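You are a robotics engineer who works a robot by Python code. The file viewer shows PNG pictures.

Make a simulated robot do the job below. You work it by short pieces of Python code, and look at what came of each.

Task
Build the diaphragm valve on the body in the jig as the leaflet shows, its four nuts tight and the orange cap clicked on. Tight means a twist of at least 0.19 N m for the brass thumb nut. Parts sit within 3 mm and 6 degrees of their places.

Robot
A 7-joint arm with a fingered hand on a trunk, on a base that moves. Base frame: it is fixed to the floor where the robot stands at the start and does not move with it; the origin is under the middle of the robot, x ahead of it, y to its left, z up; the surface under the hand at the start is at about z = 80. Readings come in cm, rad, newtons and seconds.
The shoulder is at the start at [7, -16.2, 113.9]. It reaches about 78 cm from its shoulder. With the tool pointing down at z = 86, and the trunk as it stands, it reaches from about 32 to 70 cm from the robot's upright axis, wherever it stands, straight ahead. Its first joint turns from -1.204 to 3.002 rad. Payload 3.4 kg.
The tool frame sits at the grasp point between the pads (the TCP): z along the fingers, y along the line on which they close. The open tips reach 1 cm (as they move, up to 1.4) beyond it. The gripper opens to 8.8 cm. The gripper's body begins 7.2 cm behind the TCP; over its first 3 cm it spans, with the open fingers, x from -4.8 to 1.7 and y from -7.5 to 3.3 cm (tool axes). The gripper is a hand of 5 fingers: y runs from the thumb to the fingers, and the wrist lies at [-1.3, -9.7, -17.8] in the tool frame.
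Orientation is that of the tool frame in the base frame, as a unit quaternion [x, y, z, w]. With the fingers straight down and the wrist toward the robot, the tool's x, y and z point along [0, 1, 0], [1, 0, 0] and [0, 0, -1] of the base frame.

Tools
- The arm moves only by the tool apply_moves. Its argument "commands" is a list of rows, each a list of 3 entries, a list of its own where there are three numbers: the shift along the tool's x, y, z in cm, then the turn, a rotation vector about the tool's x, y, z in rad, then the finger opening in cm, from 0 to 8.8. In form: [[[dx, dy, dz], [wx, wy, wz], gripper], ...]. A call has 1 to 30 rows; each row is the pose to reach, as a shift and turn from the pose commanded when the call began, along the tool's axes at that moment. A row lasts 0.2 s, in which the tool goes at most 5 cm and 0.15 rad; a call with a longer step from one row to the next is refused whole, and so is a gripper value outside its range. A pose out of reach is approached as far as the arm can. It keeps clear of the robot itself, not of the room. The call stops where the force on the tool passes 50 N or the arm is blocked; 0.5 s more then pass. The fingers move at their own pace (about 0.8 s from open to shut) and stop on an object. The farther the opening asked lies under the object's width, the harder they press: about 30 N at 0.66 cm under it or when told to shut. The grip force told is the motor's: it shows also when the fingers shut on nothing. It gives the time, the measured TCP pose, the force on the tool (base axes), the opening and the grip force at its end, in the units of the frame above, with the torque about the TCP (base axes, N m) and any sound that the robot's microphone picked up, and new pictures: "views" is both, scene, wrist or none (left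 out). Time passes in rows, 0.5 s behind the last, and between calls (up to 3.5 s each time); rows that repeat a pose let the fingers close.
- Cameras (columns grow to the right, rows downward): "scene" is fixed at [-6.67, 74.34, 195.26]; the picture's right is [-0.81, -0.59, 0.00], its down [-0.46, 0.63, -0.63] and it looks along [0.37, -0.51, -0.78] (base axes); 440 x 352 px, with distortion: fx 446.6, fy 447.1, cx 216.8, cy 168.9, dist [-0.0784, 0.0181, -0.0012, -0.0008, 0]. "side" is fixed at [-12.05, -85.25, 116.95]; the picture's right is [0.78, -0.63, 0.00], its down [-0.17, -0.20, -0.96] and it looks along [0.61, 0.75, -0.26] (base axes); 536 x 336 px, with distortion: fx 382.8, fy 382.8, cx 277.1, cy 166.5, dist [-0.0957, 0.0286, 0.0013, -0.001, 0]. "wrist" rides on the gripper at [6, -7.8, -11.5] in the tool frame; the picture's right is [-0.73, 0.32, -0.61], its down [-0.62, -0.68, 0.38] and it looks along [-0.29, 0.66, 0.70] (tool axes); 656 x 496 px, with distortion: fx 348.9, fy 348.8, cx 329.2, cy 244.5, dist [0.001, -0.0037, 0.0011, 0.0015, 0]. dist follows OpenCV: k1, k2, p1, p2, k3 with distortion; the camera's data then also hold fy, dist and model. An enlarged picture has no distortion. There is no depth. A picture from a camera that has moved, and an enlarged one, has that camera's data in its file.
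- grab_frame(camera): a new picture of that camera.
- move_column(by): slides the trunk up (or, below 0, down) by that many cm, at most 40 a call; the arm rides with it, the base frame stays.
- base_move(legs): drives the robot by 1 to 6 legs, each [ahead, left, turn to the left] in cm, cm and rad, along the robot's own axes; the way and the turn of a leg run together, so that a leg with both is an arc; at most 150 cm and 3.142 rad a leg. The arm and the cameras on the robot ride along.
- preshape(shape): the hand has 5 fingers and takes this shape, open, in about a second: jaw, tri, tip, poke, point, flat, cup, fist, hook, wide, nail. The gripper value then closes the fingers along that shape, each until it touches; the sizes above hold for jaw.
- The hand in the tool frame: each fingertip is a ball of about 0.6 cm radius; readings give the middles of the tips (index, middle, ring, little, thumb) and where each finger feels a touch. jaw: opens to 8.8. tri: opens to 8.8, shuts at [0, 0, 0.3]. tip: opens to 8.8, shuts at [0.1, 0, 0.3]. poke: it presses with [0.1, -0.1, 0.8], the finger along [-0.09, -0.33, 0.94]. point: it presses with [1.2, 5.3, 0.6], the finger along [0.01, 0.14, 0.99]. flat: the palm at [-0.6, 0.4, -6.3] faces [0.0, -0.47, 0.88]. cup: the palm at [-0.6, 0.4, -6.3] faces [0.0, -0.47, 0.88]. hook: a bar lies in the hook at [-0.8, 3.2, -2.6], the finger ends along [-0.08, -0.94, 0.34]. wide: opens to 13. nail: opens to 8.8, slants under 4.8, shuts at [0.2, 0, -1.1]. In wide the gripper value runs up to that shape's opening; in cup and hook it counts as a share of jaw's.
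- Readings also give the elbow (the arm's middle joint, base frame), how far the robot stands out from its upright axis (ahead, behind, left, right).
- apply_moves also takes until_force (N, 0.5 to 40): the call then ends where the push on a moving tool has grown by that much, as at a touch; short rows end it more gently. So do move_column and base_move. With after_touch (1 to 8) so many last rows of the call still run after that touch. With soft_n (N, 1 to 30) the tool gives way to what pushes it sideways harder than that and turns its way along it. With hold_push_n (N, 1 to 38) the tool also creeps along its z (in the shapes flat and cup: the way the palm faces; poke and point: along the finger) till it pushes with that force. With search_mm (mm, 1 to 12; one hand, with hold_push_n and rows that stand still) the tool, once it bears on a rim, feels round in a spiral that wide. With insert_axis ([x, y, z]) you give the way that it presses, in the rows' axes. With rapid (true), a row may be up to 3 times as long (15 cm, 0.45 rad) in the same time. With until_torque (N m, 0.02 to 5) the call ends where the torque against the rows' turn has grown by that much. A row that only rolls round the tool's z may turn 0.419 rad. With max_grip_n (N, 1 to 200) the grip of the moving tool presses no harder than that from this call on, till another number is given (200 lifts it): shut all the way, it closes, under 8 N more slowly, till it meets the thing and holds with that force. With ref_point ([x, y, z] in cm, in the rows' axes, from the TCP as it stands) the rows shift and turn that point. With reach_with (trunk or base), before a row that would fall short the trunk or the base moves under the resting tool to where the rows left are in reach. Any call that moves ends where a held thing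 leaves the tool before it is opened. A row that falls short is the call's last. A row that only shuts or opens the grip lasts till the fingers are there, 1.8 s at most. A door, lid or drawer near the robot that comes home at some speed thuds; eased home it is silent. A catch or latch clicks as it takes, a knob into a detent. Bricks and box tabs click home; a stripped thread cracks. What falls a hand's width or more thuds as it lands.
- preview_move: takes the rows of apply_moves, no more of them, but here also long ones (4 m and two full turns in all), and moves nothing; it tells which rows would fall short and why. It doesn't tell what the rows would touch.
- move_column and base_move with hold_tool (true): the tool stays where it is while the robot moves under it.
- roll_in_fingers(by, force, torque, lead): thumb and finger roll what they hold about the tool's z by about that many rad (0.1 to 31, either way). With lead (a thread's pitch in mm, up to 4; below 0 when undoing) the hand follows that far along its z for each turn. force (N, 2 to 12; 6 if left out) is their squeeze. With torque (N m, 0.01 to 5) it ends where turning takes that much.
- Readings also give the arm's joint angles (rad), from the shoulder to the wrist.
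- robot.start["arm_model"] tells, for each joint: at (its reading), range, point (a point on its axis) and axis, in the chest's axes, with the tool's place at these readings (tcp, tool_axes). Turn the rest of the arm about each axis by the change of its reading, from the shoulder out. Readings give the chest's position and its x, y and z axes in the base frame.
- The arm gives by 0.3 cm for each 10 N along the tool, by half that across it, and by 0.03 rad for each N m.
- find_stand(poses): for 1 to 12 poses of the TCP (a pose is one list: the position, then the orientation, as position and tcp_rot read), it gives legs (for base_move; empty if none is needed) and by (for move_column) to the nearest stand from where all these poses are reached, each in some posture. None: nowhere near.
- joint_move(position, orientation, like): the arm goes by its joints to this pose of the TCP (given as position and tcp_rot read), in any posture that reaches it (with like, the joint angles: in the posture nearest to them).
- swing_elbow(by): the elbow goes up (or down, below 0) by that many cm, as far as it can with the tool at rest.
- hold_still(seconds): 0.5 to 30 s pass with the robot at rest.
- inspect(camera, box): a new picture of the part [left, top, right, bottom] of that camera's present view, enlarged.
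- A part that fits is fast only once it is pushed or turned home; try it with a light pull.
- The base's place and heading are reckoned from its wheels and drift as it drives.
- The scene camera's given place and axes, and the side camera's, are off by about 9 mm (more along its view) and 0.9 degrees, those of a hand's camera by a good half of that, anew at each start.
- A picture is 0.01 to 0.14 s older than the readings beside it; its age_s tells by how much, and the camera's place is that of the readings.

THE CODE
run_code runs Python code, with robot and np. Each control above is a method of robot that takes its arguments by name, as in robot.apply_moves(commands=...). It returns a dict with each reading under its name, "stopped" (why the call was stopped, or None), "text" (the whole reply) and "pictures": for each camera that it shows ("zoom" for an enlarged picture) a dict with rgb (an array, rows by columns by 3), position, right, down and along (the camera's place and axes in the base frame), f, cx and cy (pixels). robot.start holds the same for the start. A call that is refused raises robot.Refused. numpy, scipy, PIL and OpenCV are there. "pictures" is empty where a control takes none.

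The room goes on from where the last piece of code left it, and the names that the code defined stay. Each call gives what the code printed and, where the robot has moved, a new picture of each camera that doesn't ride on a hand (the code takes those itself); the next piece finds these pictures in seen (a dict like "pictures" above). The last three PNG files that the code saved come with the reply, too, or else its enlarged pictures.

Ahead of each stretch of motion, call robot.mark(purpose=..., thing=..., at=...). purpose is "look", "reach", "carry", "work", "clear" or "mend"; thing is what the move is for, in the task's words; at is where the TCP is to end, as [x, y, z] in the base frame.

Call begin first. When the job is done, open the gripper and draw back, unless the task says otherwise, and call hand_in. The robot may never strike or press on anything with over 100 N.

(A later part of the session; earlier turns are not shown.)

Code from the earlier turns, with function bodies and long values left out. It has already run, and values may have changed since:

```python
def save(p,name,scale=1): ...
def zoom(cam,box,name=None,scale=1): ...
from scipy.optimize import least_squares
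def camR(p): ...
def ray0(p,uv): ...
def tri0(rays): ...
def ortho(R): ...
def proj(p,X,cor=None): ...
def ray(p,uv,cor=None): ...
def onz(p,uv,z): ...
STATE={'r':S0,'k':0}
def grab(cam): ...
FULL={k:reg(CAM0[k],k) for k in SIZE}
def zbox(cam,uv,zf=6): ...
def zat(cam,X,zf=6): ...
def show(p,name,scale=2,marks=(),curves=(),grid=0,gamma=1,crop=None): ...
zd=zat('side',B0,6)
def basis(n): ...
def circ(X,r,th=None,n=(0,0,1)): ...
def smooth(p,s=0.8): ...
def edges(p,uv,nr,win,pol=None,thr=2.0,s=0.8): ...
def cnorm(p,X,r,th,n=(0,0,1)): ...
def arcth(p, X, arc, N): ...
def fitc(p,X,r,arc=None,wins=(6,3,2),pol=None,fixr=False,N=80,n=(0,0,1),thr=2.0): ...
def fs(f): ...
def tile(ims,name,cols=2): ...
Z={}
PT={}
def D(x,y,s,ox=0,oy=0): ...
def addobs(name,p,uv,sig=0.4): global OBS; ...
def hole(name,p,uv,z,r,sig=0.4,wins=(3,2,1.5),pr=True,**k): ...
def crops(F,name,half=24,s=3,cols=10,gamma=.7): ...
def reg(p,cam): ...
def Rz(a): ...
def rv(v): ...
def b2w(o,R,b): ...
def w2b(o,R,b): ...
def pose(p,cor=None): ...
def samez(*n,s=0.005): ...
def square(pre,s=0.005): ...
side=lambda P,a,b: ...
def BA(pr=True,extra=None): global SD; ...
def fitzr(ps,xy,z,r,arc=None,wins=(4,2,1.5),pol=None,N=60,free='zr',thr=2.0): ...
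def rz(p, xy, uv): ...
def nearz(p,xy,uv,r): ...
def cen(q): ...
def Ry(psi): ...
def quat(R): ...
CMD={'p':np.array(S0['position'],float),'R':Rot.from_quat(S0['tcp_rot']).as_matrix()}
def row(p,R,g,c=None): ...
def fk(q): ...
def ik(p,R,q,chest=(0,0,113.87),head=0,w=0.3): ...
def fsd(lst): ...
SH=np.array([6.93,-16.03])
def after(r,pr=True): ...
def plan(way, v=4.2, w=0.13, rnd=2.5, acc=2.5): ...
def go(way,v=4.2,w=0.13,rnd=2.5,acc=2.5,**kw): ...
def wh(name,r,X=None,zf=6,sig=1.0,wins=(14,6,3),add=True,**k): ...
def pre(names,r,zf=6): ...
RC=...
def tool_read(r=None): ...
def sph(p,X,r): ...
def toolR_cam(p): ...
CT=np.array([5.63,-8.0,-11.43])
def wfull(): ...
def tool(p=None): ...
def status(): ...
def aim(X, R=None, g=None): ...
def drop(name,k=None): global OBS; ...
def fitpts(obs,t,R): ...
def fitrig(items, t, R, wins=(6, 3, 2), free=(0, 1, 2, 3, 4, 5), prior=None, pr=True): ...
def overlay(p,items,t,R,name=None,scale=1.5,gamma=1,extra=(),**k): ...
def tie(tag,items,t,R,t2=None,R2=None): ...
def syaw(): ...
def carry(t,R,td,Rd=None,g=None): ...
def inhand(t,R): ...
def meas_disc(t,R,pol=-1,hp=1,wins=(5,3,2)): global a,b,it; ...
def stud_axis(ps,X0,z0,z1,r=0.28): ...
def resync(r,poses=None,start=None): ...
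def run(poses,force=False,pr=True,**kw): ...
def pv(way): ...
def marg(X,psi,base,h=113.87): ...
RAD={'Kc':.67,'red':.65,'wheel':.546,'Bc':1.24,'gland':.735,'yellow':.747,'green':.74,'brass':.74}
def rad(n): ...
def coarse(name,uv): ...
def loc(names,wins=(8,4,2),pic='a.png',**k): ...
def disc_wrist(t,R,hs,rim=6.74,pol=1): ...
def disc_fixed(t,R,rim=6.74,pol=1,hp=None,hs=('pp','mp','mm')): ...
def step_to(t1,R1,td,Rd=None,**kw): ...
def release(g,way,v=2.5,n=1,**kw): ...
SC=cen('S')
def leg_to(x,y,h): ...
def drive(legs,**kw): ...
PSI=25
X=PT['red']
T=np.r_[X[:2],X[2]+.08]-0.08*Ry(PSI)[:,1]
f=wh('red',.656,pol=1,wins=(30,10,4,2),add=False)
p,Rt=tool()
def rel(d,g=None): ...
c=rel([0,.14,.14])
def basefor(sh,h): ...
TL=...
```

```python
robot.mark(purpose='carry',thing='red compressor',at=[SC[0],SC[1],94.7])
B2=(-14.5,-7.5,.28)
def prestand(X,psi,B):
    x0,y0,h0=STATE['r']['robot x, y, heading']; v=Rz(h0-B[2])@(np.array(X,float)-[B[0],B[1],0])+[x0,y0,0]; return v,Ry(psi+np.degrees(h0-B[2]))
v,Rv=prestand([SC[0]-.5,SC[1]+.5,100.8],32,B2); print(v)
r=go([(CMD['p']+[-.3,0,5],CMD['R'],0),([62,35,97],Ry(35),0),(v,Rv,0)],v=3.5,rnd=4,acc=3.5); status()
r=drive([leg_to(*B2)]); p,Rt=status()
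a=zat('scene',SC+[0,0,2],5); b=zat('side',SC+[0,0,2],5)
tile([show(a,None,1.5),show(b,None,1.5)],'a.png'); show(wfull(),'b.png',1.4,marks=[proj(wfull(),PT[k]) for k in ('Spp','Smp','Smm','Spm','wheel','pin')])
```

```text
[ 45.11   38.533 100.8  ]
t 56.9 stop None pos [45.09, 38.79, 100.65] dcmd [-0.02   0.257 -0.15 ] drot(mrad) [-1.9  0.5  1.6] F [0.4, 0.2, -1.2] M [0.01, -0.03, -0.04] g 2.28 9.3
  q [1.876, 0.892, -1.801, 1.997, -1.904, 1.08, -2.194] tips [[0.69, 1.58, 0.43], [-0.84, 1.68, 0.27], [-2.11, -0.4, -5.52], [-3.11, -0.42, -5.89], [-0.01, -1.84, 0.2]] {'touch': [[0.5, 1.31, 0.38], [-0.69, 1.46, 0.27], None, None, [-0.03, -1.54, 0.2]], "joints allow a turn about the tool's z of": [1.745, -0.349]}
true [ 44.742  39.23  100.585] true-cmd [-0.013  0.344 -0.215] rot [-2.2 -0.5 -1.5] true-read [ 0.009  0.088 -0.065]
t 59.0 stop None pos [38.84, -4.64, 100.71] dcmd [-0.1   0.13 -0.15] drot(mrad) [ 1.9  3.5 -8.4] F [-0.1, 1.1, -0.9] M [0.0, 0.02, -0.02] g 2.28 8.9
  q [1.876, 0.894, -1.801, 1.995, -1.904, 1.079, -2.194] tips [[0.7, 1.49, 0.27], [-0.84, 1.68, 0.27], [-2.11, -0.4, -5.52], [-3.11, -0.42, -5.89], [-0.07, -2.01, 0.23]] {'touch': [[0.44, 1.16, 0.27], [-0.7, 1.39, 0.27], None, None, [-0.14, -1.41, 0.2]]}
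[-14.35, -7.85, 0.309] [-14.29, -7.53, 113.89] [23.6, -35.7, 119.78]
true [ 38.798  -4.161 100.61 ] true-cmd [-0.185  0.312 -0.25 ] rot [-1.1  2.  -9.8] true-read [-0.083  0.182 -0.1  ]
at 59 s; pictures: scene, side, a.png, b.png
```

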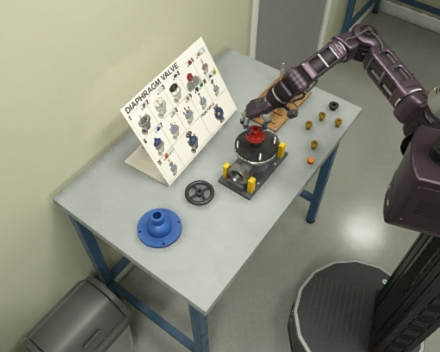

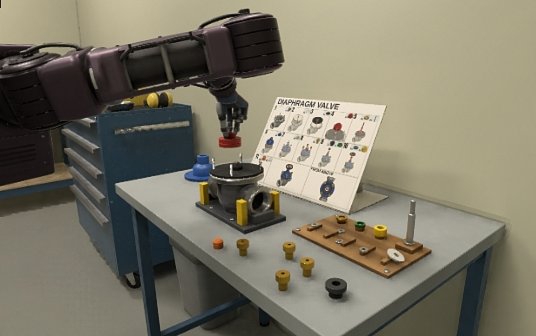

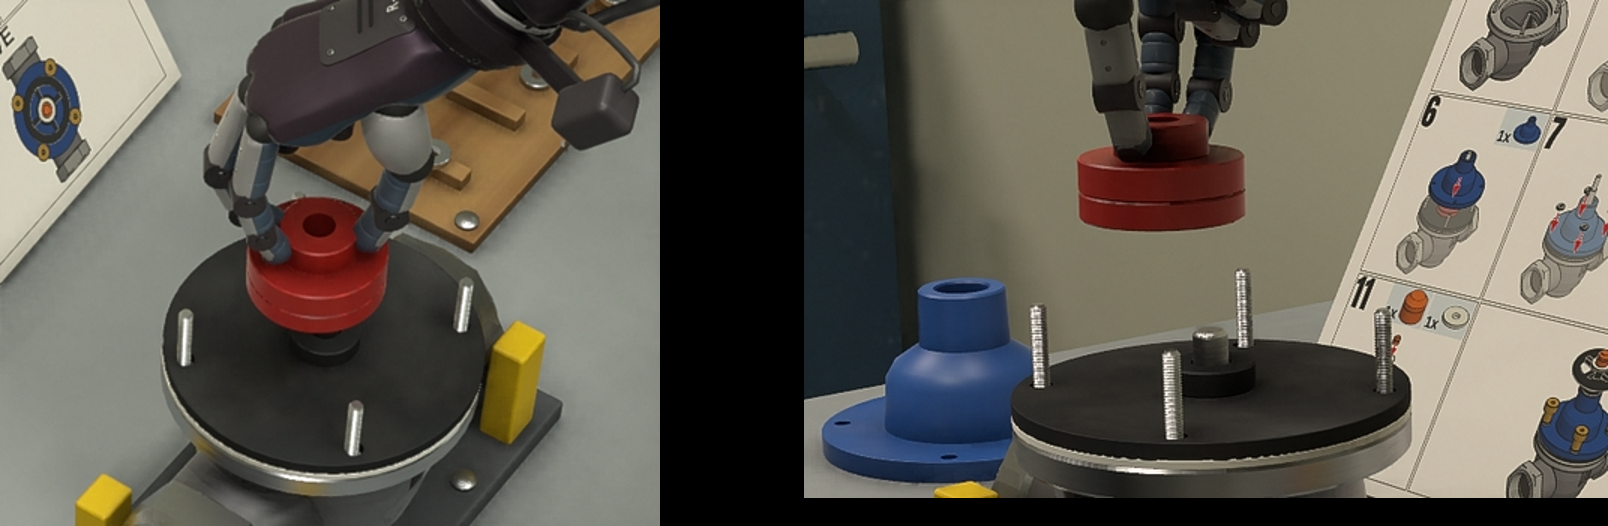

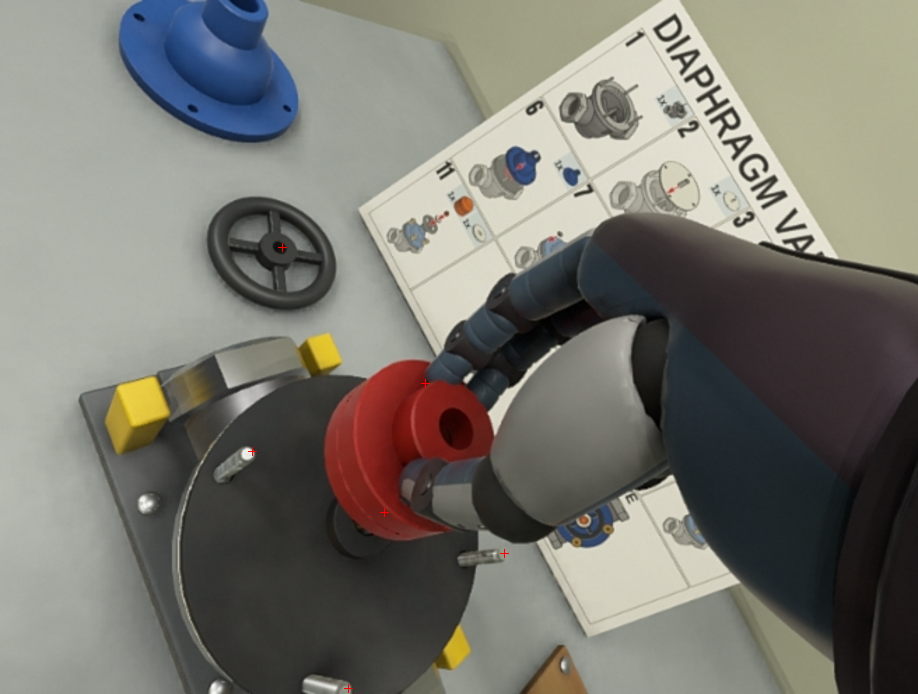

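```python
RAD.update({k:.2 for k in ('Spp','Smp','Smm','Spm')})
def C_(p,z,r,arc=None,pol=None,wt=1,N=60): return dict(k='c',p=p,z=z,r=r,arc=arc,pol=pol,wt=wt,N=N)
def S_(p,z0,z1,r,pol=None,wt=1,N=20,sides=(-1,1)): return dict(k='s',p=p,z0=z0,z1=z1,r=r,pol=pol,wt=wt,N=N,sides=sides)
def ipts(i,t,n,dr=0):
    p=i['p']; r=i['r']+dr
    if i['k']=='c':
        X=t+n*i['z']; return circ(X,r,i.setdefault('th',arcth(p,X,i['arc'],i['N'])),n)
    o,_=pose(p); d=o-t; d=d-n*(d@n); L=np.linalg.norm(d); d/=L; s=np.cross(n,d); zz=np.linspace(i['z0'],i['z1'],i['N'])[:,None]; k=r/L
    return np.vstack([t+n*zz+r*(k*d+sg*np.sqrt(1-k*k)*s) for sg in i['sides']])
def inorm(i,t,n):
    p=i['p']; uv=proj(p,ipts(i,t,n))
    if i['k']=='c': return cnorm(p,t+n*i['z'],i['r'],i['th'],n)
    tg=proj(p,ipts(i,t+n*.01,n))-uv; tg/=np.linalg.norm(tg,axis=1)[:,None]; nr=np.c_[tg[:,1],-tg[:,0]]
    return uv,nr*np.sign(((proj(p,ipts(i,t,n,.01))-uv)*nr).sum(1))[:,None]
def fitrev(items,t,n=(0,0,1),wins=(.2,.1,.05),free='xyzab',sig=(1,1,1,.3,.3),freer=False,pr=True):
    # wins in cm
    t=np.array(t,float); n=np.array(n,float); n/=np.linalg.norm(n); idx=['xyzab'.index(c) for c in free]; t0_,n0_=t.copy(),n.copy(); dr=np.zeros(len(items)); sig=np.array(sig,float)
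    for win in wins:
        E=[]
        for j,i in enumerate(items):
            i.pop('th',None); ii=dict(i); ii['r']=i['r']+dr[j]; uv,nr=inorm(ii,t,n); i['th']=ii.get('th'); k=i['p']['f']/np.linalg.norm(t-pose(i['p'])[0])
            e,ok,b=edges(i['p'],uv,nr,max(1.5,win*k*(1 if k<40 else .6)),i['pol']); E.append((e,nr,ok,max(1,(k/22)**.5)))
        def un(x):
            w=np.zeros(5); w[idx]=x[:len(idx)]; nn=n+np.r_[w[3:],0]; return t+w[:3],nn/np.linalg.norm(nn),(x[len(idx):] if freer else dr)
        def f(x,sep=False):
            tt,nn,d=un(x); o=[(((proj(i['p'],ipts(i,tt,nn,d[j]))-e)*nr).sum(1)/s)[ok] for j,(i,(e,nr,ok,s)) in enumerate(zip(items,E))]
            if sep: return o
            return np.concatenate([a*i['wt'] for a,i in zip(o,items)]+[np.r_[tt-t0_,(nn-n0_)[:2]]/sig*.3]+([d/.05*.3] if freer else []))
        x0=np.r_[np.zeros(len(idx)),dr if freer else []]
        s=least_squares(f,x0,loss='cauchy',f_scale=max(.35,win*3),x_scale=.03); rs=f(s.x,True); t,n,dr=un(s.x)
    if pr: print('rev',t,'tilt deg',np.round(np.degrees(n[:2]),2),' '.join('%s%s%d/%d:%.2f'%(i['p']['cam'][:2],i['k'],(np.abs(a)<1).sum(),len(e[0]),np.median(np.abs(a)) if len(a) else 9) for i,a,e in zip(items,rs,E)),('r',np.array([i['r'] for i in items])+dr) if freer else '')
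    for i,d in zip(items,dr): i['dr']=d
    return t,n
def showrev(items,t,n,name='a.png',half=4.0,size=500,gamma=.8,extra=(),cols=3,zc=0):
    ps=[]
    for i in items:
        if not any(i['p'] is q for q in ps): ps.append(i['p'])
    ims=[]
    for p in ps:
        cs=[proj(p,ipts(i,t,n,i.get('dr',0)))[::(2 if i['k']=='c' else 1)] for i in items if i['p'] is p]; u,v=proj(p,t+n*zc); h=min(half*p['f']/np.linalg.norm(t-pose(p)[0]),330)
        ims.append(show(p,None,size/2/h,curves=cs,marks=[proj(p,x) for x in extra],gamma=gamma,crop=(u-h,v-h,u+h,v+h)).resize((size,size)))
    tile(ims,name,min(cols,len(ims)))
coarse('wheel',D(279,247,1.4)); loc(['wheel','Bmm','Bmp','Bpm'],wins=(8,4,2),pic=None); loc(['Smp','Spm','Smm'],wins=(12,5,2),pol=None,pic='b.png')
p,Rt=status(); t=p+Rt@np.array([-.1,-.15,-.05])
REDP=[0,-1,-1]
def red_items(t):
    a=zat('scene',t-[0,0,1.5],6); b=zat('side',t-[0,0,2],6); w=zat('wrist',t-[0,0,1],3)
    return [C_(a,0,.65,None,1),C_(w,0,.657,None,1),C_(a,-3.17,2.72,[(-70,70)],[-1,1,1]),C_(b,-3.17,2.72,[(-70,70)],[-1,1,1]),S_(b,-3.0,-1.35,2.73,[-1,1,1]),S_(a,-3.0,-1.35,2.73,[-1,1,1],N=10),C_(w,-3.17,2.72,[(-60,60)],[-1,1,1])]
it=red_items(t); t1,n1=fitrev(it,t,wins=(.35,.2,.1,.05)); showrev(it,t1,n1,zc=-1.5); print(Rt.T@(t1-p))
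```

```text
shift [ 0.275 -0.051  0.   ]
wheel X=[47.55  12.634 81.237] r=0.545 rms=0.10 n=79 d [ 0.034 -0.06   0.   ]
Bmm X=[45.73  25.174 80.804] r=0.377 rms=0.19 n=80 d [-0.016 -0.091  0.   ]
Bmp X=[44.591 33.433 80.804] r=0.376 rms=0.28 n=80 d [-0.033 -0.107  0.   ]
Bpm X=[53.99  26.307 80.804] r=0.373 rms=0.17 n=80 d [-0.029 -0.08   0.   ]
cost 40.9 nobs 258
scene [-9.    -9.031 -3.734 -0.568 -0.251 -1.05 ] +- [0.904 1.687 1.834 0.259 0.238 0.358]
side [ 6.942  0.257  9.525  0.543 -0.086  1.495] +- [0.853 2.227 1.024 0.222 0.31  0.231]
wrist [1.126 1.913 0.773 0.056 0.319 0.084] +- [1.592 1.2   1.728 0.202 0.154 0.239]
base 1 [-0.069  0.283  0.004]
base 2 [-0.013  0.309  0.009]
base 3 [0.176 0.307 0.006]
station [ 0.    -0.     0.     0.002  0.003  0.021]
Smp X=[35.318 -2.119 94.42 ] r=0.200 rms=0.14 n=80 d [ 0.007 -0.007  0.   ]
Spm X=[ 43.711 -10.499  94.422] r=0.197 rms=0.11 n=53 d [ 0.042 -0.039  0.   ]
Smm X=[ 35.328 -10.522  94.421] r=0.211 rms=0.45 n=33 d [ 0.012 -0.056  0.   ]
   rejected Smm
cost 41.8 nobs 262
scene [-8.988 -8.96  -3.746 -0.576 -0.251 -1.061] +- [0.903 1.685 1.834 0.259 0.238 0.357]
side [ 6.9    0.283  9.517  0.54  -0.093  1.488] +- [0.852 2.227 1.023 0.222 0.31  0.231]
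wrist [1.231 1.919 0.873 0.053 0.321 0.086] +- [1.586 1.188 1.723 0.202 0.154 0.239]
base 1 [-0.069  0.282  0.004]
base 2 [-0.012  0.308  0.009]
base 3 [0.183 0.304 0.006]
station [ 0.001 -0.     0.     0.002  0.003 -0.028]
true [ 38.971  -4.147 100.585] true-cmd [-0.181  0.325 -0.275] rot [-0.   1.6 -9.7] true-read [-0.08   0.195 -0.125]
rev [ 39.026  -4.323 100.471] tilt deg [2.   1.28] scc12/60:0.98 wrc5/60:0.56 scc57/60:0.19 sic55/60:0.18 sis20/40:0.21 scs15/20:0.65 wrc44/60:0.30 
[-0.177 -0.05   0.114]
at 59 s; pictures: b.png, a.png
```

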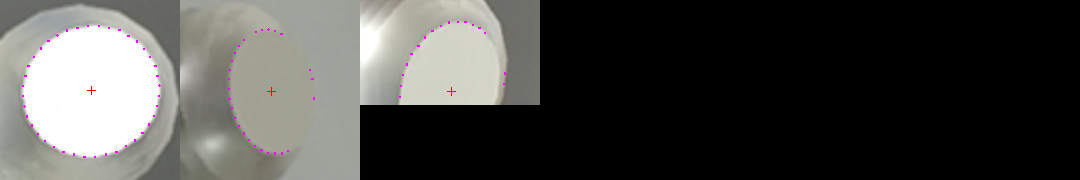

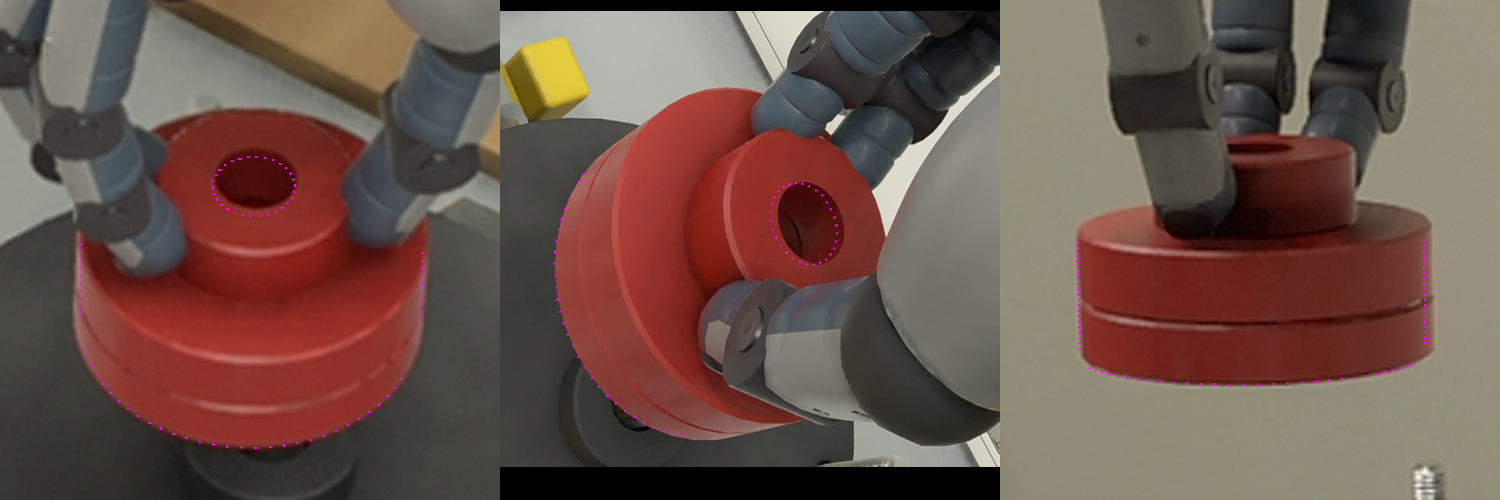

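```python
print(fitzr([Z['red','scene'],Z['red','wrist'],zd],PT['red'],79.95,2.75,arc=[(-70,70)],pol=[-1,1,1],wins=(5,3,2)))
t,n=fitrev(it[:2],t1+[0,0,.15],n1,wins=(.3,.15,.08,.05),free='xyz')
for i in it[2:]: i['r']=2.79
for i in (it[2],it[3],it[6]): i['z']=-3.2
t1,n1=fitrev(it,t,n,wins=(.15,.1,.05),freer=True); showrev(it,t1,n1,zc=-1.5); print(Rt.T@(t1-p))
```

```text
(array([70.364, 34.363, 79.838,  2.767]), 0.2202013793029206, 141)
rev [ 39.022  -4.348 100.64 ] tilt deg [2.   1.28] scc60/60:0.08 wrc60/60:0.12 
rev [ 39.039  -4.355 100.619] tilt deg [0.41 0.27] scc60/60:0.12 wrc60/60:0.11 scc50/60:0.29 sic51/60:0.45 sis40/40:0.08 scs8/20:0.86 wrc46/60:0.18 ('r', array([0.65 , 0.652, 2.849, 2.937, 2.783, 2.724, 2.835]))
[-0.211 -0.057 -0.033]
at 59 s; pictures: a.png
```

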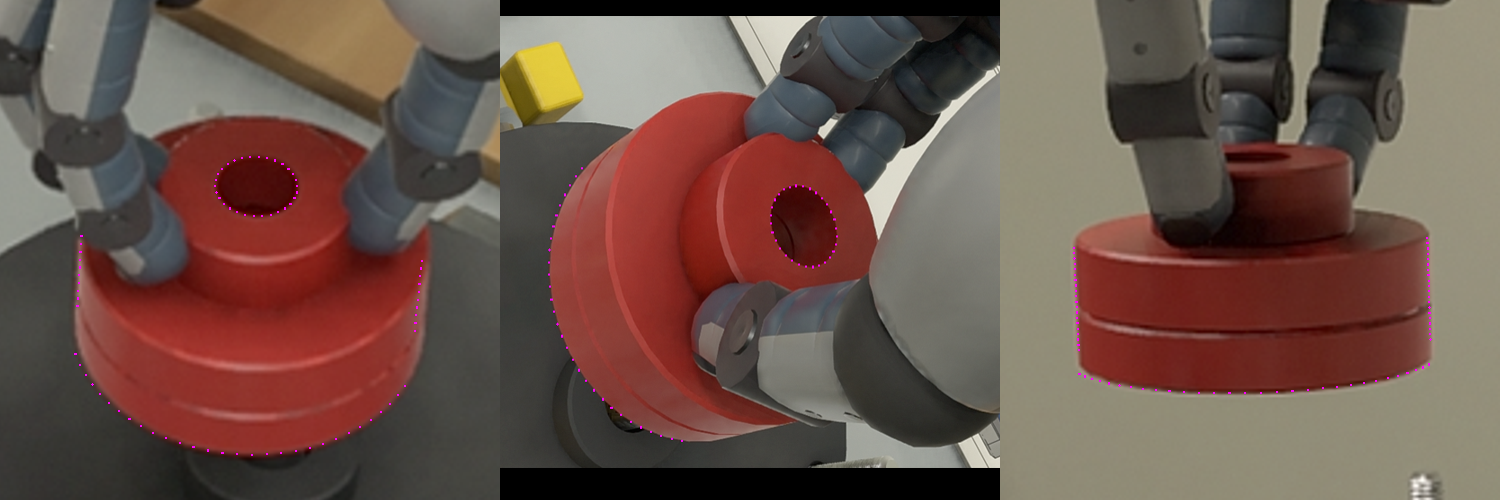

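```python
def red_items(t):
    a=zat('scene',t-[0,0,1.5],6); b=zat('side',t-[0,0,2],6)
    return [C_(a,0,.65,None,1),C_(a,-3.27,2.77,[(-70,70)],[-1,1,1]),C_(b,-3.27,2.77,[(-70,70)],[-1,1,1]),S_(b,-3.0,-1.35,2.783,[-1,1,1])]
def upright(n):
    n=np.array(n,float); ax=np.cross(n,[0,0,1.]); s=np.linalg.norm(ax); return rv(ax/max(s,1e-9)*np.arcsin(min(s,1)))
def mv(t,n,td,g=None,yaw=0):
    # command that puts the held point t (axis n) at td, axis upright
    Q=Rz(np.radians(yaw))@(np.eye(3) if n is None else upright(n)); return carry(t,np.eye(3),td,Q,g)
PIN=PT['pin'].copy(); print(PIN)
td=np.r_[PIN[:2],97.25]
r=go([mv(t1,n1,td+[0,0,1.0]),mv(t1,n1,td)],v=1.0,rnd=.7,acc=2.5); status()
it=red_items(td); t1,n1=fitrev(it,td,wins=(.3,.15,.08,.05),sig=(1,1,1,.02,.02)); print(t1-td); showrev(it,t1,n1,zc=-2.5,half=4.5,extra=[PIN])
```

```text
[39.5   -6.338 93.606]
t 60.5 stop None pos [39.25, -6.64, 97.25] dcmd [-0.139  0.116 -0.242] drot(mrad) [ 2.5  3.3 -9.3] F [-0.3, -1.1, -1.7] M [0.01, 0.0, -0.03] g 2.42 8.7
  q [1.803, 0.963, -1.829, 2.023, -1.998, 1.012, -2.199] tips [[0.7, 1.49, 0.27], [-0.76, 1.71, 0.35], [-2.11, -0.4, -5.52], [-3.11, -0.42, -5.89], [-0.01, -1.98, 0.21]] {'touch': [[0.47, 1.2, 0.24], [-0.68, 1.36, 0.35], None, None, [-0.09, -1.63, 0.22]], "joints allow a turn about the tool's z of": [1.92, -0.349]}
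true [39.344 -6.27  97.121] true-cmd [-0.269  0.186 -0.37 ] rot [ 1.5  3.5 -9. ] true-read [-0.129  0.07  -0.129]
rev [39.39  -6.374 97.176] tilt deg [ 0.01 -1.66] scc60/60:0.08 scc56/60:0.36 sic60/60:0.11 sis40/40:0.07 
[-0.11  -0.035 -0.074]
at 61 s; pictures: scene, side, a.png
```

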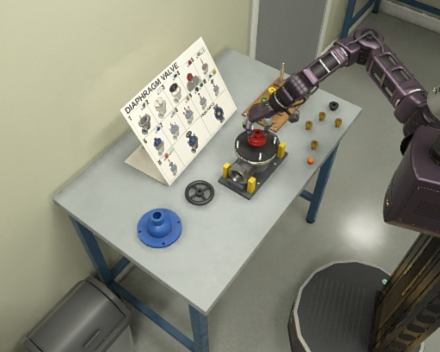

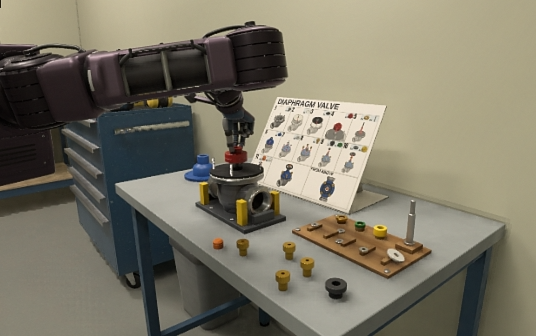

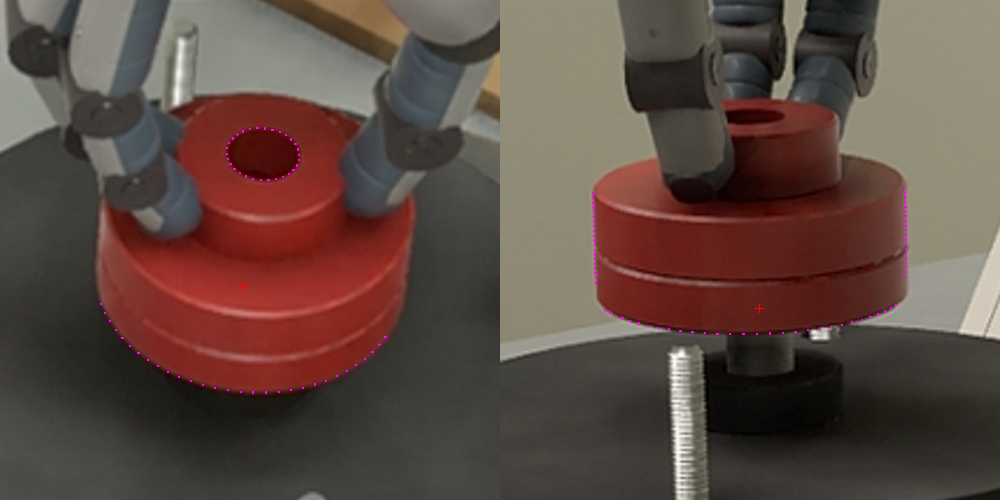

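```python
def chain(ways,**k):
    sv=dict(CMD); out=[]
    for w in ways:
        pl=plan(w[0],**w[1]) if isinstance(w,tuple) else w; out+=pl; CMD['p'],CMD['R'],CMD['g']=pl[-1]
    CMD.update(sv); return out
c1=mv(t1,n1,np.r_[PIN[:2],97.0]); c2=mv(t1,n1,np.r_[PIN[:2],94.55])
r=run(chain([[c1],([c2],dict(v=.35,acc=2))]),until_force=5); p,Rt=status()
t=p+Rt@np.array([-.2,-.06,-.03]); it=red_items(t); t1,n1=fitrev([it[0],it[3]],t,wins=(.3,.15,.08,.05),sig=(1,1,1,.01,.01)); showrev(it,t1,n1,zc=-2,half=4.5,gamma=.6)
```

```text
t 62.5 stop None pos [39.42, -6.56, 94.86] dcmd [-0.079  0.163 -0.003] drot(mrad) [-2.6 -1.2 -9.4] F [-0.5, 0.1, 2.8] M [-0.06, 0.01, -0.01] g 2.2 9.8
  q [1.756, 0.935, -1.848, 2.005, -2.061, 1.009, -2.178] tips [[0.7, 1.49, 0.27], [-0.76, 1.71, 0.35], [-2.11, -0.4, -5.52], [-3.11, -0.42, -5.89], [0.0, -1.99, 0.28]] {'touch': [[0.57, 1.26, 0.34], [-0.63, 1.27, 0.33], None, None, [-0.06, -1.61, 0.35]], "joints allow a turn about the tool's z of": [1.92, -0.349]}
true [39.593 -6.124 94.945] true-cmd [-0.129  0.298  0.082] rot [-4.1  1.4 -8.6] true-read [-0.049  0.136  0.085]
rev [39.587 -6.314 94.951] tilt deg [-0.01 -0.27] scc60/60:0.05 sis29/40:0.48
at 63 s; pictures: scene, side, a.png
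```

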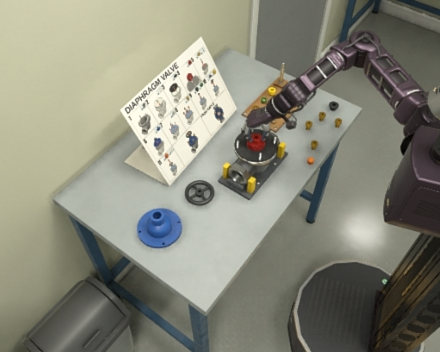

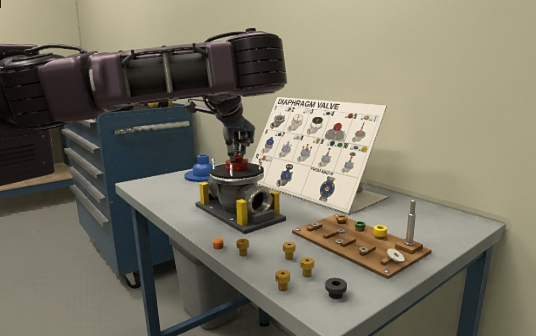

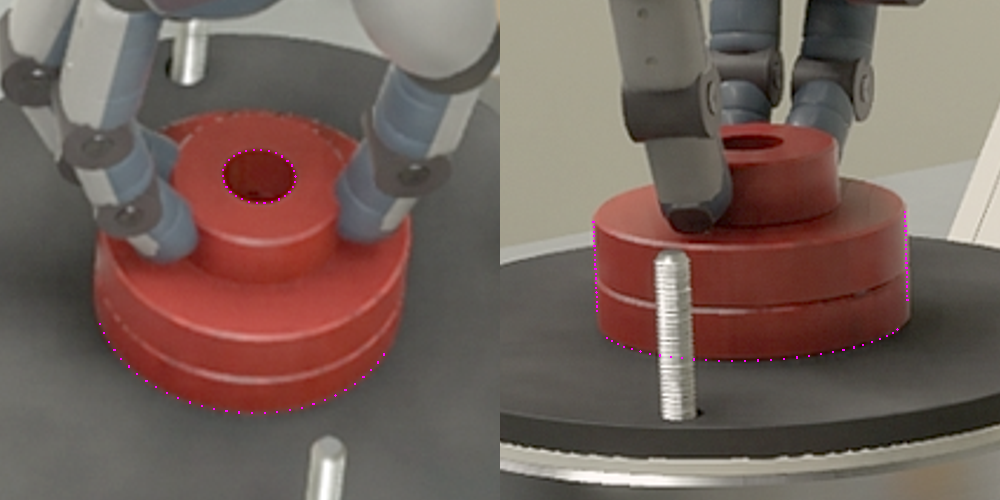

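```python
P5=tri0([ray(FULL['scene'],(204,66)),ray(FULL['side'],(362.5,129))])[0]; print(P5)
def wpix(X,p,R):
    o=np.array(p)+R@CT; q=(np.array(X)-o)@(R@RC); return np.round(np.array([329.2,244.5])+348.9*q[:2]/q[2]),round(q[2],1)
for p_,psi in [((40,-7,101),0),((40,-7,101),-10),((42,-11,102),-10),((42,-11,102),-20),((44,-16,102),-10),((44,-16,102),0)]: print(p_,psi,wpix(P5,p_,Ry(psi)),wpix([39.5,-6.3,95],p_,Ry(psi)))
```

```text
[ 70.466 -20.049  99.604]
(40, -7, 101) 0 (array([490., 160.]), np.float64(39.6)) (array([243., 332.]), np.float64(18.5))
(40, -7, 101) -10 (array([461., 117.]), np.float64(39.2)) (array([243., 335.]), np.float64(18.4))
(42, -11, 102) -10 (array([430., 110.]), np.float64(37.1)) (array([145., 346.]), np.float64(16.3))
(42, -11, 102) -20 (array([398.,  72.]), np.float64(35.8)) (array([148., 366.]), np.float64(16.1))
(44, -16, 102) -10 (array([396.,  88.]), np.float64(33.9)) (array([-12., 346.]), np.float64(13.2))
(44, -16, 102) 0 (array([426., 124.]), np.float64(35.1)) (array([  4., 298.]), np.float64(14.0))
at 63 s; pictures: none, as the robot has not moved
```

```python
robot.mark(purpose='clear',thing='red compressor',at=[41.5,-10,101.5])
r=release(4.2,[(CMD['p']+[0,0,2.5],CMD['R'],4.2),aim([41.5,-10,101.5],Ry(-3),3.6)]); status()
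show(zat('wrist',P5,5),'a.png',1.7)
show(wfull(),'b.png',1.3)
a=zat('scene',SC-[0,0,2],6); b=zat('side',SC-[0,0,2],6); tile([show(a,None,1.5,gamma=.6),show(b,None,1.5,gamma=.6)],'c.png')
```

```text
t 66.3 stop None pos [41.28, -10.45, 101.18] dcmd [-0.103  0.161 -0.238] drot(mrad) [ 1.8 -0.6 -6.7] F [0.5, 0.4, 0.2] M [0.02, 0.02, 0.01] g 3.57 0.1
  q [2.03, 0.873, -1.981, 1.997, -1.984, 1.342, -1.604] tips [[0.65, 2.48, 0.31], [-0.78, 2.38, 0.22], [-2.09, -0.64, -4.68], [-3.05, -0.72, -5.21], [0.01, -2.39, 0.31]] {"joints allow a turn about the tool's z of": [1.047, -0.873]}
true [ 41.648 -10.035 101.129] true-cmd [ 0.019  0.263 -0.288] rot [-0.5  0.8 -8.2] true-read [ 0.122  0.103 -0.051]
at 66 s; pictures: scene, side, a.png, b.png, c.png
```

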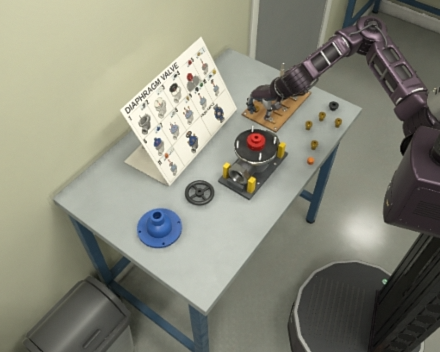

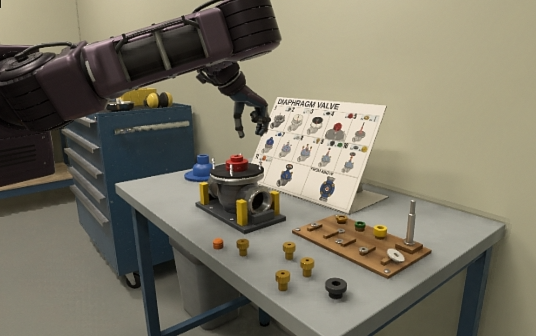

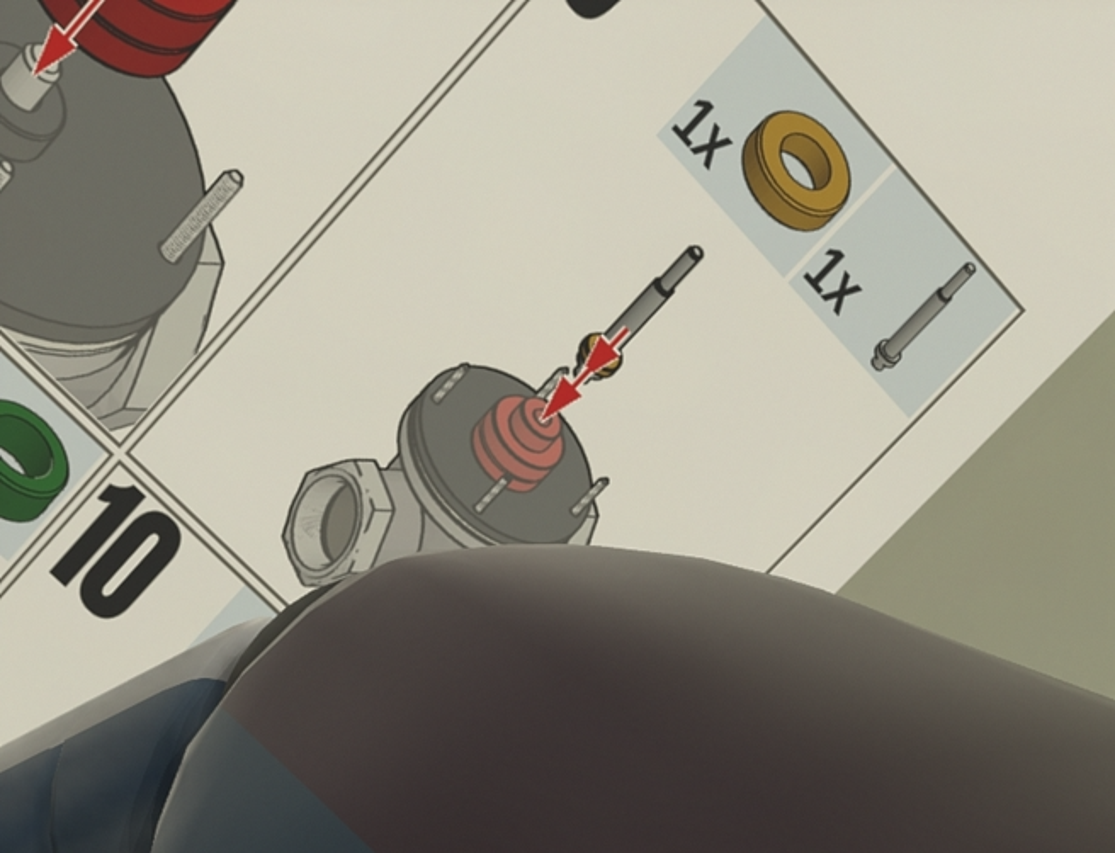

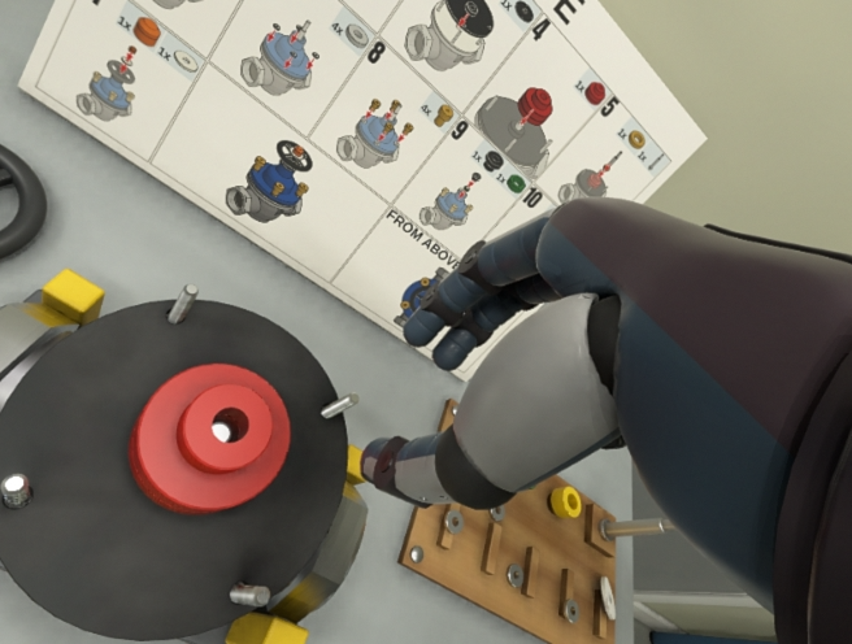

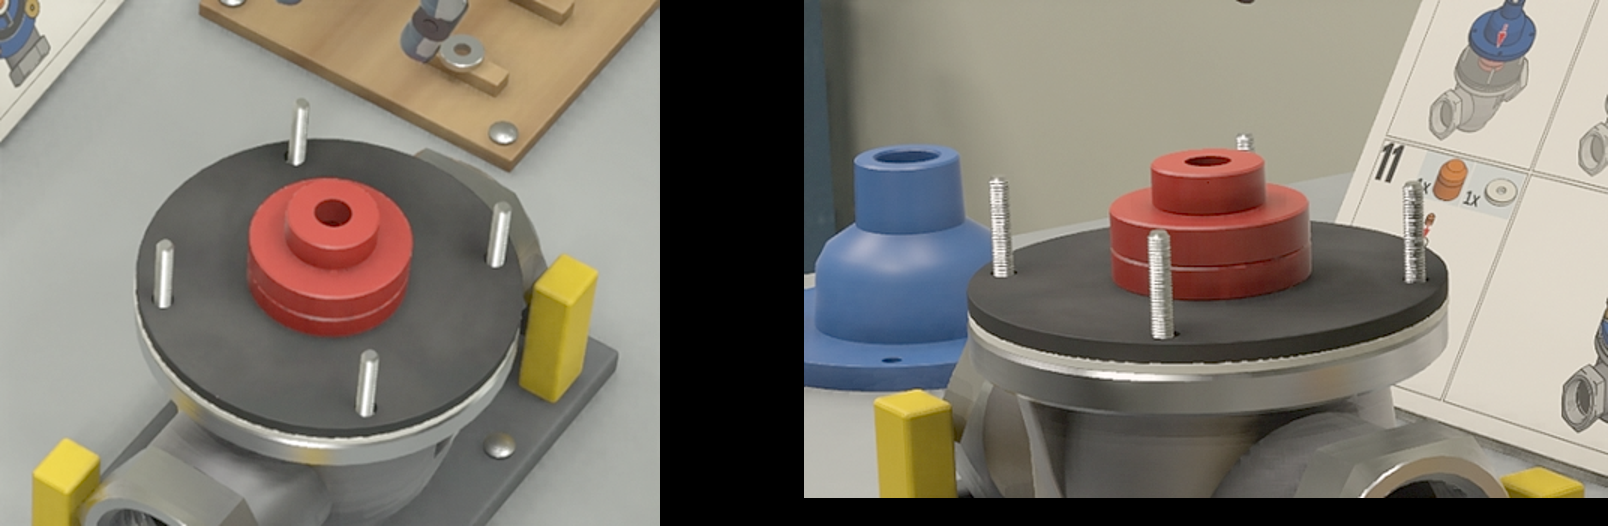

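```python
Z['redon','scene'],Z['redon','side']=a,b
PT['redon']=np.r_[PIN[:2],94.85]
hole('redon',a,D(333,212,1.5),94.85,.65,pol=1); hole('redon',b,D(1207,161,1.5,804),94.85,.65,pol=1,wins=(2,1.5))
RAD['redon']=.655
loc(['Smp','Spp','Spm','redon'],wins=(25,10,4,2),pol=None,pic=None); loc(['w1','w3','w4','yellow'],pic='b.png')
print(PT['redon'],cen('S'))
print('black top',fitzr([a,b],cen('S'),91.5,6.72,arc=[(100,160),(200,260)],pol=1,free='xyzr'))
print('black top near',fitzr([b],cen('S'),91.5,6.72,arc=[(-60,60)],pol=-1,free='z'),'black bottom',fitzr([b],cen('S'),91.0,6.74,arc=[(-60,60)],pol=1,free='z'))
print('red bottom',fitzr([a],PT['redon'],91.55,2.77,arc=[(-70,70)],pol=[-1,1,1],free='z'),fitzr([b],PT['redon'],91.55,2.77,arc=[(-70,70)],pol=[-1,1,1],free='z'))
p=Z['sp','side']; X=np.array([PT['yellow'][0],-46.5]); 
sp=tri0([ray(p,D(720,97,2.5)),ray(Z['boardB','scene'],D(296,32,1.5)),ray(Z['board','wrist'],D(932,654,1.5))]); print(sp); SP=sp[0]
print([rz(p,SP,D(*v,2.5)) for v in [(680,110),(759,114),(668,280),(650,297),(757,302),(617,690),(724,700),(584,695),(751,710)]],nearz(p,SP,D(668,766,2.5),1.05),nearz(p,SP,D(668,736,2.5),1.0))
show(zat('wrist',SP-[0,0,5],6),'a.png',1.5); show(zat('wrist',PT['redon'],4),'c.png',1.3)
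```

```text
redon scene X=[39.644 -6.391 94.85 ] r=0.645 rms=0.06 n=80 moved [-0.2  0.5]
redon side X=[39.862 -5.941 94.85 ] r=0.644 rms=0.09 n=80 moved [ 0.3 -0.2]
Smp X=[35.436 -2.1   94.427] r=0.218 rms=0.49 n=10 d [0.128 0.014 0.   ]
   rejected Smp
Spp X=[43.509 -2.125 94.428] r=0.204 rms=0.46 n=34 d [-0.153 -0.017  0.   ]
   rejected Spp
Spm X=[ 43.84  -10.437  94.429] r=0.294 rms=0.32 n=59 d [0.172 0.025 0.   ]
   rejected Spm
redon X=[39.525 -6.355 94.85 ] r=0.483 rms=0.51 n=13 d [ 0.025 -0.017  0.   ]
   rejected redon
cost 42.4 nobs 266
scene [-9.077 -8.938 -3.779 -0.58  -0.263 -1.063] +- [0.895 1.685 1.833 0.259 0.238 0.357]
side [ 6.908  0.282  9.501  0.539 -0.091  1.494] +- [0.852 2.227 1.023 0.222 0.31  0.23 ]
wrist [1.243 1.916 0.873 0.051 0.323 0.087] +- [1.586 1.188 1.723 0.202 0.154 0.239]
base 1 [-0.069  0.283  0.004]
base 2 [-0.012  0.309  0.009]
base 3 [0.183 0.305 0.006]
station None
w1 X=[ 46.546 -27.331  81.843] r=0.356 rms=0.11 n=79 d [ 0.245 -0.027  0.   ]
w3 X=[ 45.608 -35.659  81.041] r=0.308 rms=0.44 n=42 d [0.228 0.009 0.   ]
   rejected w3
w4 X=[ 45.161 -42.408  81.843] r=0.351 rms=0.08 n=39 d [ 0.246 -0.052  0.   ]
   rejected w4
yellow X=[ 53.969 -39.833  82.991] r=0.757 rms=0.08 n=80 d [ 0.248 -0.024  0.   ]
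cost 44.4 nobs 270
scene [-9.011 -8.898 -3.664 -0.567 -0.298 -1.016] +- [0.888 1.683 1.826 0.256 0.236 0.355]
side [ 6.94   0.405  9.459  0.569 -0.085  1.476] +- [0.846 2.221 1.02  0.221 0.309 0.228]
wrist [1.148 1.985 0.901 0.084 0.37  0.088] +- [1.581 1.178 1.721 0.2   0.15  0.236]
base 1 [-0.063  0.285  0.004]
base 2 [-0.007  0.311  0.009]
base 3 [0.105 0.317 0.006]
station [-0.     0.    -0.    -0.08   0.008 -0.012]
[39.626 -6.37  94.954] [39.501 -6.338 94.43 ]
black top (array([39.517, -6.367, 91.636,  6.726]), 0.08314529766993291, 107)
black top near (array([39.501, -6.338, 91.612,  6.72 ]), 0.11505288998669912, 60) black bottom (array([39.501, -6.338, 91.066,  6.74 ]), 0.3368744099406231, 60)
red bottom (array([39.626, -6.37 , 91.655,  2.77 ]), 0.11056869182132595, 60) (array([39.626, -6.37 , 91.667,  2.77 ]), 0.1127697700091227, 51)
(array([ 54.076, -46.827,  91.002]), [np.float64(0.023220623917435755), np.float64(0.04893930885034247), np.float64(0.02621133705317889)])
[array([ 0.48 , 90.778]), array([ 0.524, 90.842]), array([ 0.446, 88.317]), array([ 0.658, 88.04 ]), array([ 0.714, 88.152]), array([ 0.65 , 82.163]), array([ 0.755, 82.243]), array([ 1.079, 82.021]), array([ 1.116, 82.155])] 81.6221637544833 82.04542132851026
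at 66 s; pictures: b.png, a.png, c.png
```

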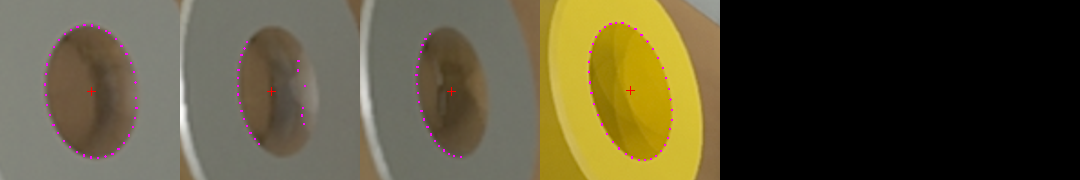

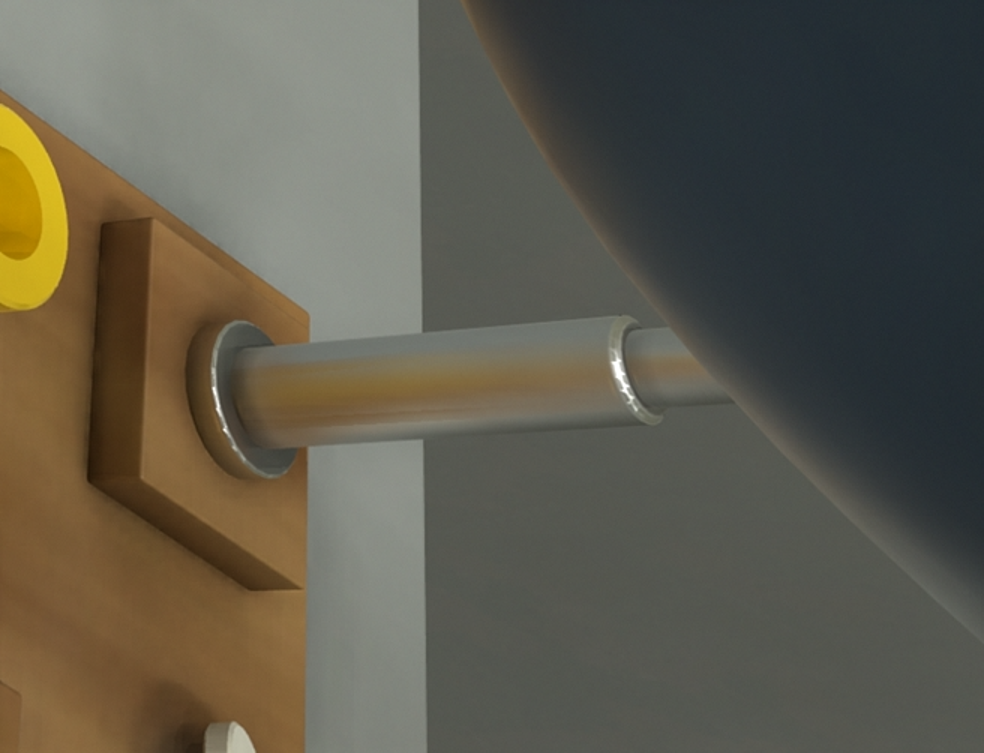

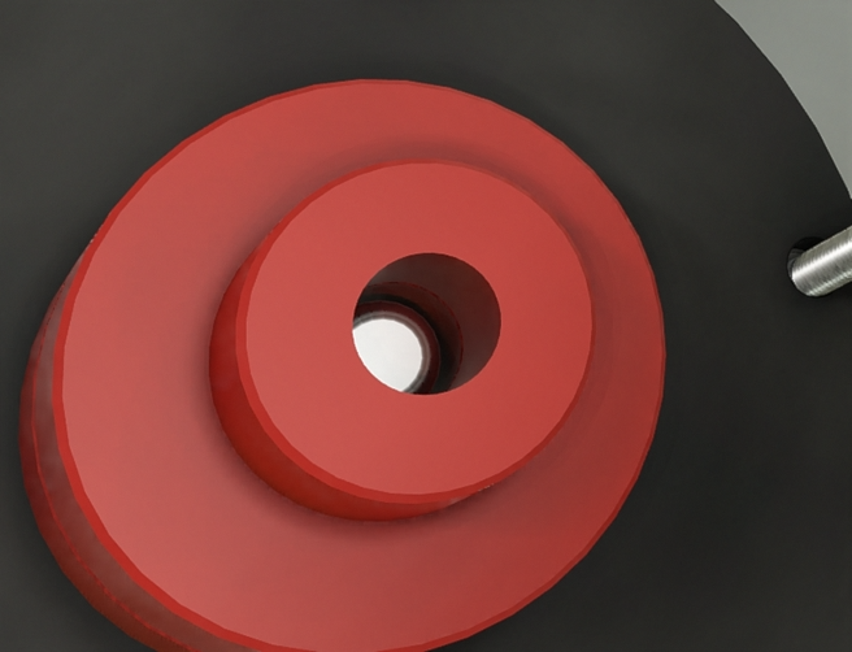

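```python
robot.mark(purpose='reach',thing='spindle',at=[SP[0],SP[1],87.6])
PSI=-25
r=go([aim([52,-41,99],Ry(PSI),3.4),aim([SP[0],SP[1],93.2],Ry(PSI),3.2)],v=4,acc=3.5); status()
loc(['yellow','green','w4'],wins=(25,10,4,2),pic=None); status()
def sp_items(t,cams=('scene','side','wrist'),lo=-8.6,hi=-3.1):
    it=[]
    for c in cams:
        p=zat(c,t-[0,0,4.5],6 if c!='wrist' else 2.5); it+=[S_(p,lo,hi,.69,None,N=30),S_(p,-2.5,-.35,.5,None,N=12)]
    return it
it=sp_items(SP); t1,n1=fitrev(it,SP,wins=(.15,.08,.05),free='xyab',freer=True); showrev(it,t1,n1,zc=-4.5,half=6)
```

```text
t 69.3 stop None pos [53.32, -47.18, 93.26] dcmd [-0.475  0.258 -0.245] drot(mrad) [ 1.  -0.3 -5.7] F [0.1, 0.2, 1.2] M [0.01, 0.01, 0.02] g 3.33 0.1
  q [1.847, 1.211, -2.147, 1.051, -1.758, 0.817, -2.402] tips [[0.7, 2.18, 0.29], [-0.71, 2.22, 0.29], [-2.09, -0.64, -4.68], [-3.05, -0.72, -5.21], [-0.04, -2.25, 0.31]] {"joints allow a turn about the tool's z of": [1.047, -0.175]}
true [ 53.719 -46.901  93.188] true-cmd [-0.45   0.14  -0.317] rot [-1.1  1.1 -5.6] true-read [ 0.027 -0.115 -0.072]
yellow X=[ 53.842 -39.929  82.999] r=0.757 rms=0.14 n=80 d [ 0.112 -0.072  0.   ]
green X=[ 53.727 -34.354  82.247] r=0.740 rms=99.00 n=0 d [0. 0. 0.]
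   rejected green
w4 X=[ 44.927 -42.403  81.851] r=0.350 rms=99.00 n=0 d [0. 0. 0.]
   rejected w4
cost 45.0 nobs 272
scene [-8.935 -9.17  -3.978 -0.52  -0.296 -1.062] +- [0.883 1.569 1.713 0.244 0.236 0.344]
side [ 6.955  0.023  9.281  0.63  -0.077  1.418] +- [0.844 2.064 0.969 0.195 0.309 0.198]
wrist [1.422 1.857 0.554 0.089 0.395 0.076] +- [1.458 1.143 1.581 0.199 0.146 0.234]
base 1 [-0.065  0.286  0.004]
base 2 [-0.004  0.331  0.009]
base 3 [0.097 0.328 0.006]
station [ 0.     0.     0.    -0.039  0.026 -0.011]
true [ 53.635 -46.869  93.177] true-cmd [-0.519  0.164 -0.328] rot [-0.9  1.3 -5.5] true-read [-0.043 -0.092 -0.083]
rev [ 54.076 -46.895  91.002] tilt deg [0.05 0.03] scs52/60:0.21 scs21/24:0.07 sis59/60:0.04 sis24/24:0.04 wrs55/60:0.04 wrs15/24:0.06 ('r', array([0.677, 0.49 , 0.696, 0.494, 0.701, 0.495]))
at 69 s; pictures: scene, side, a.png
```

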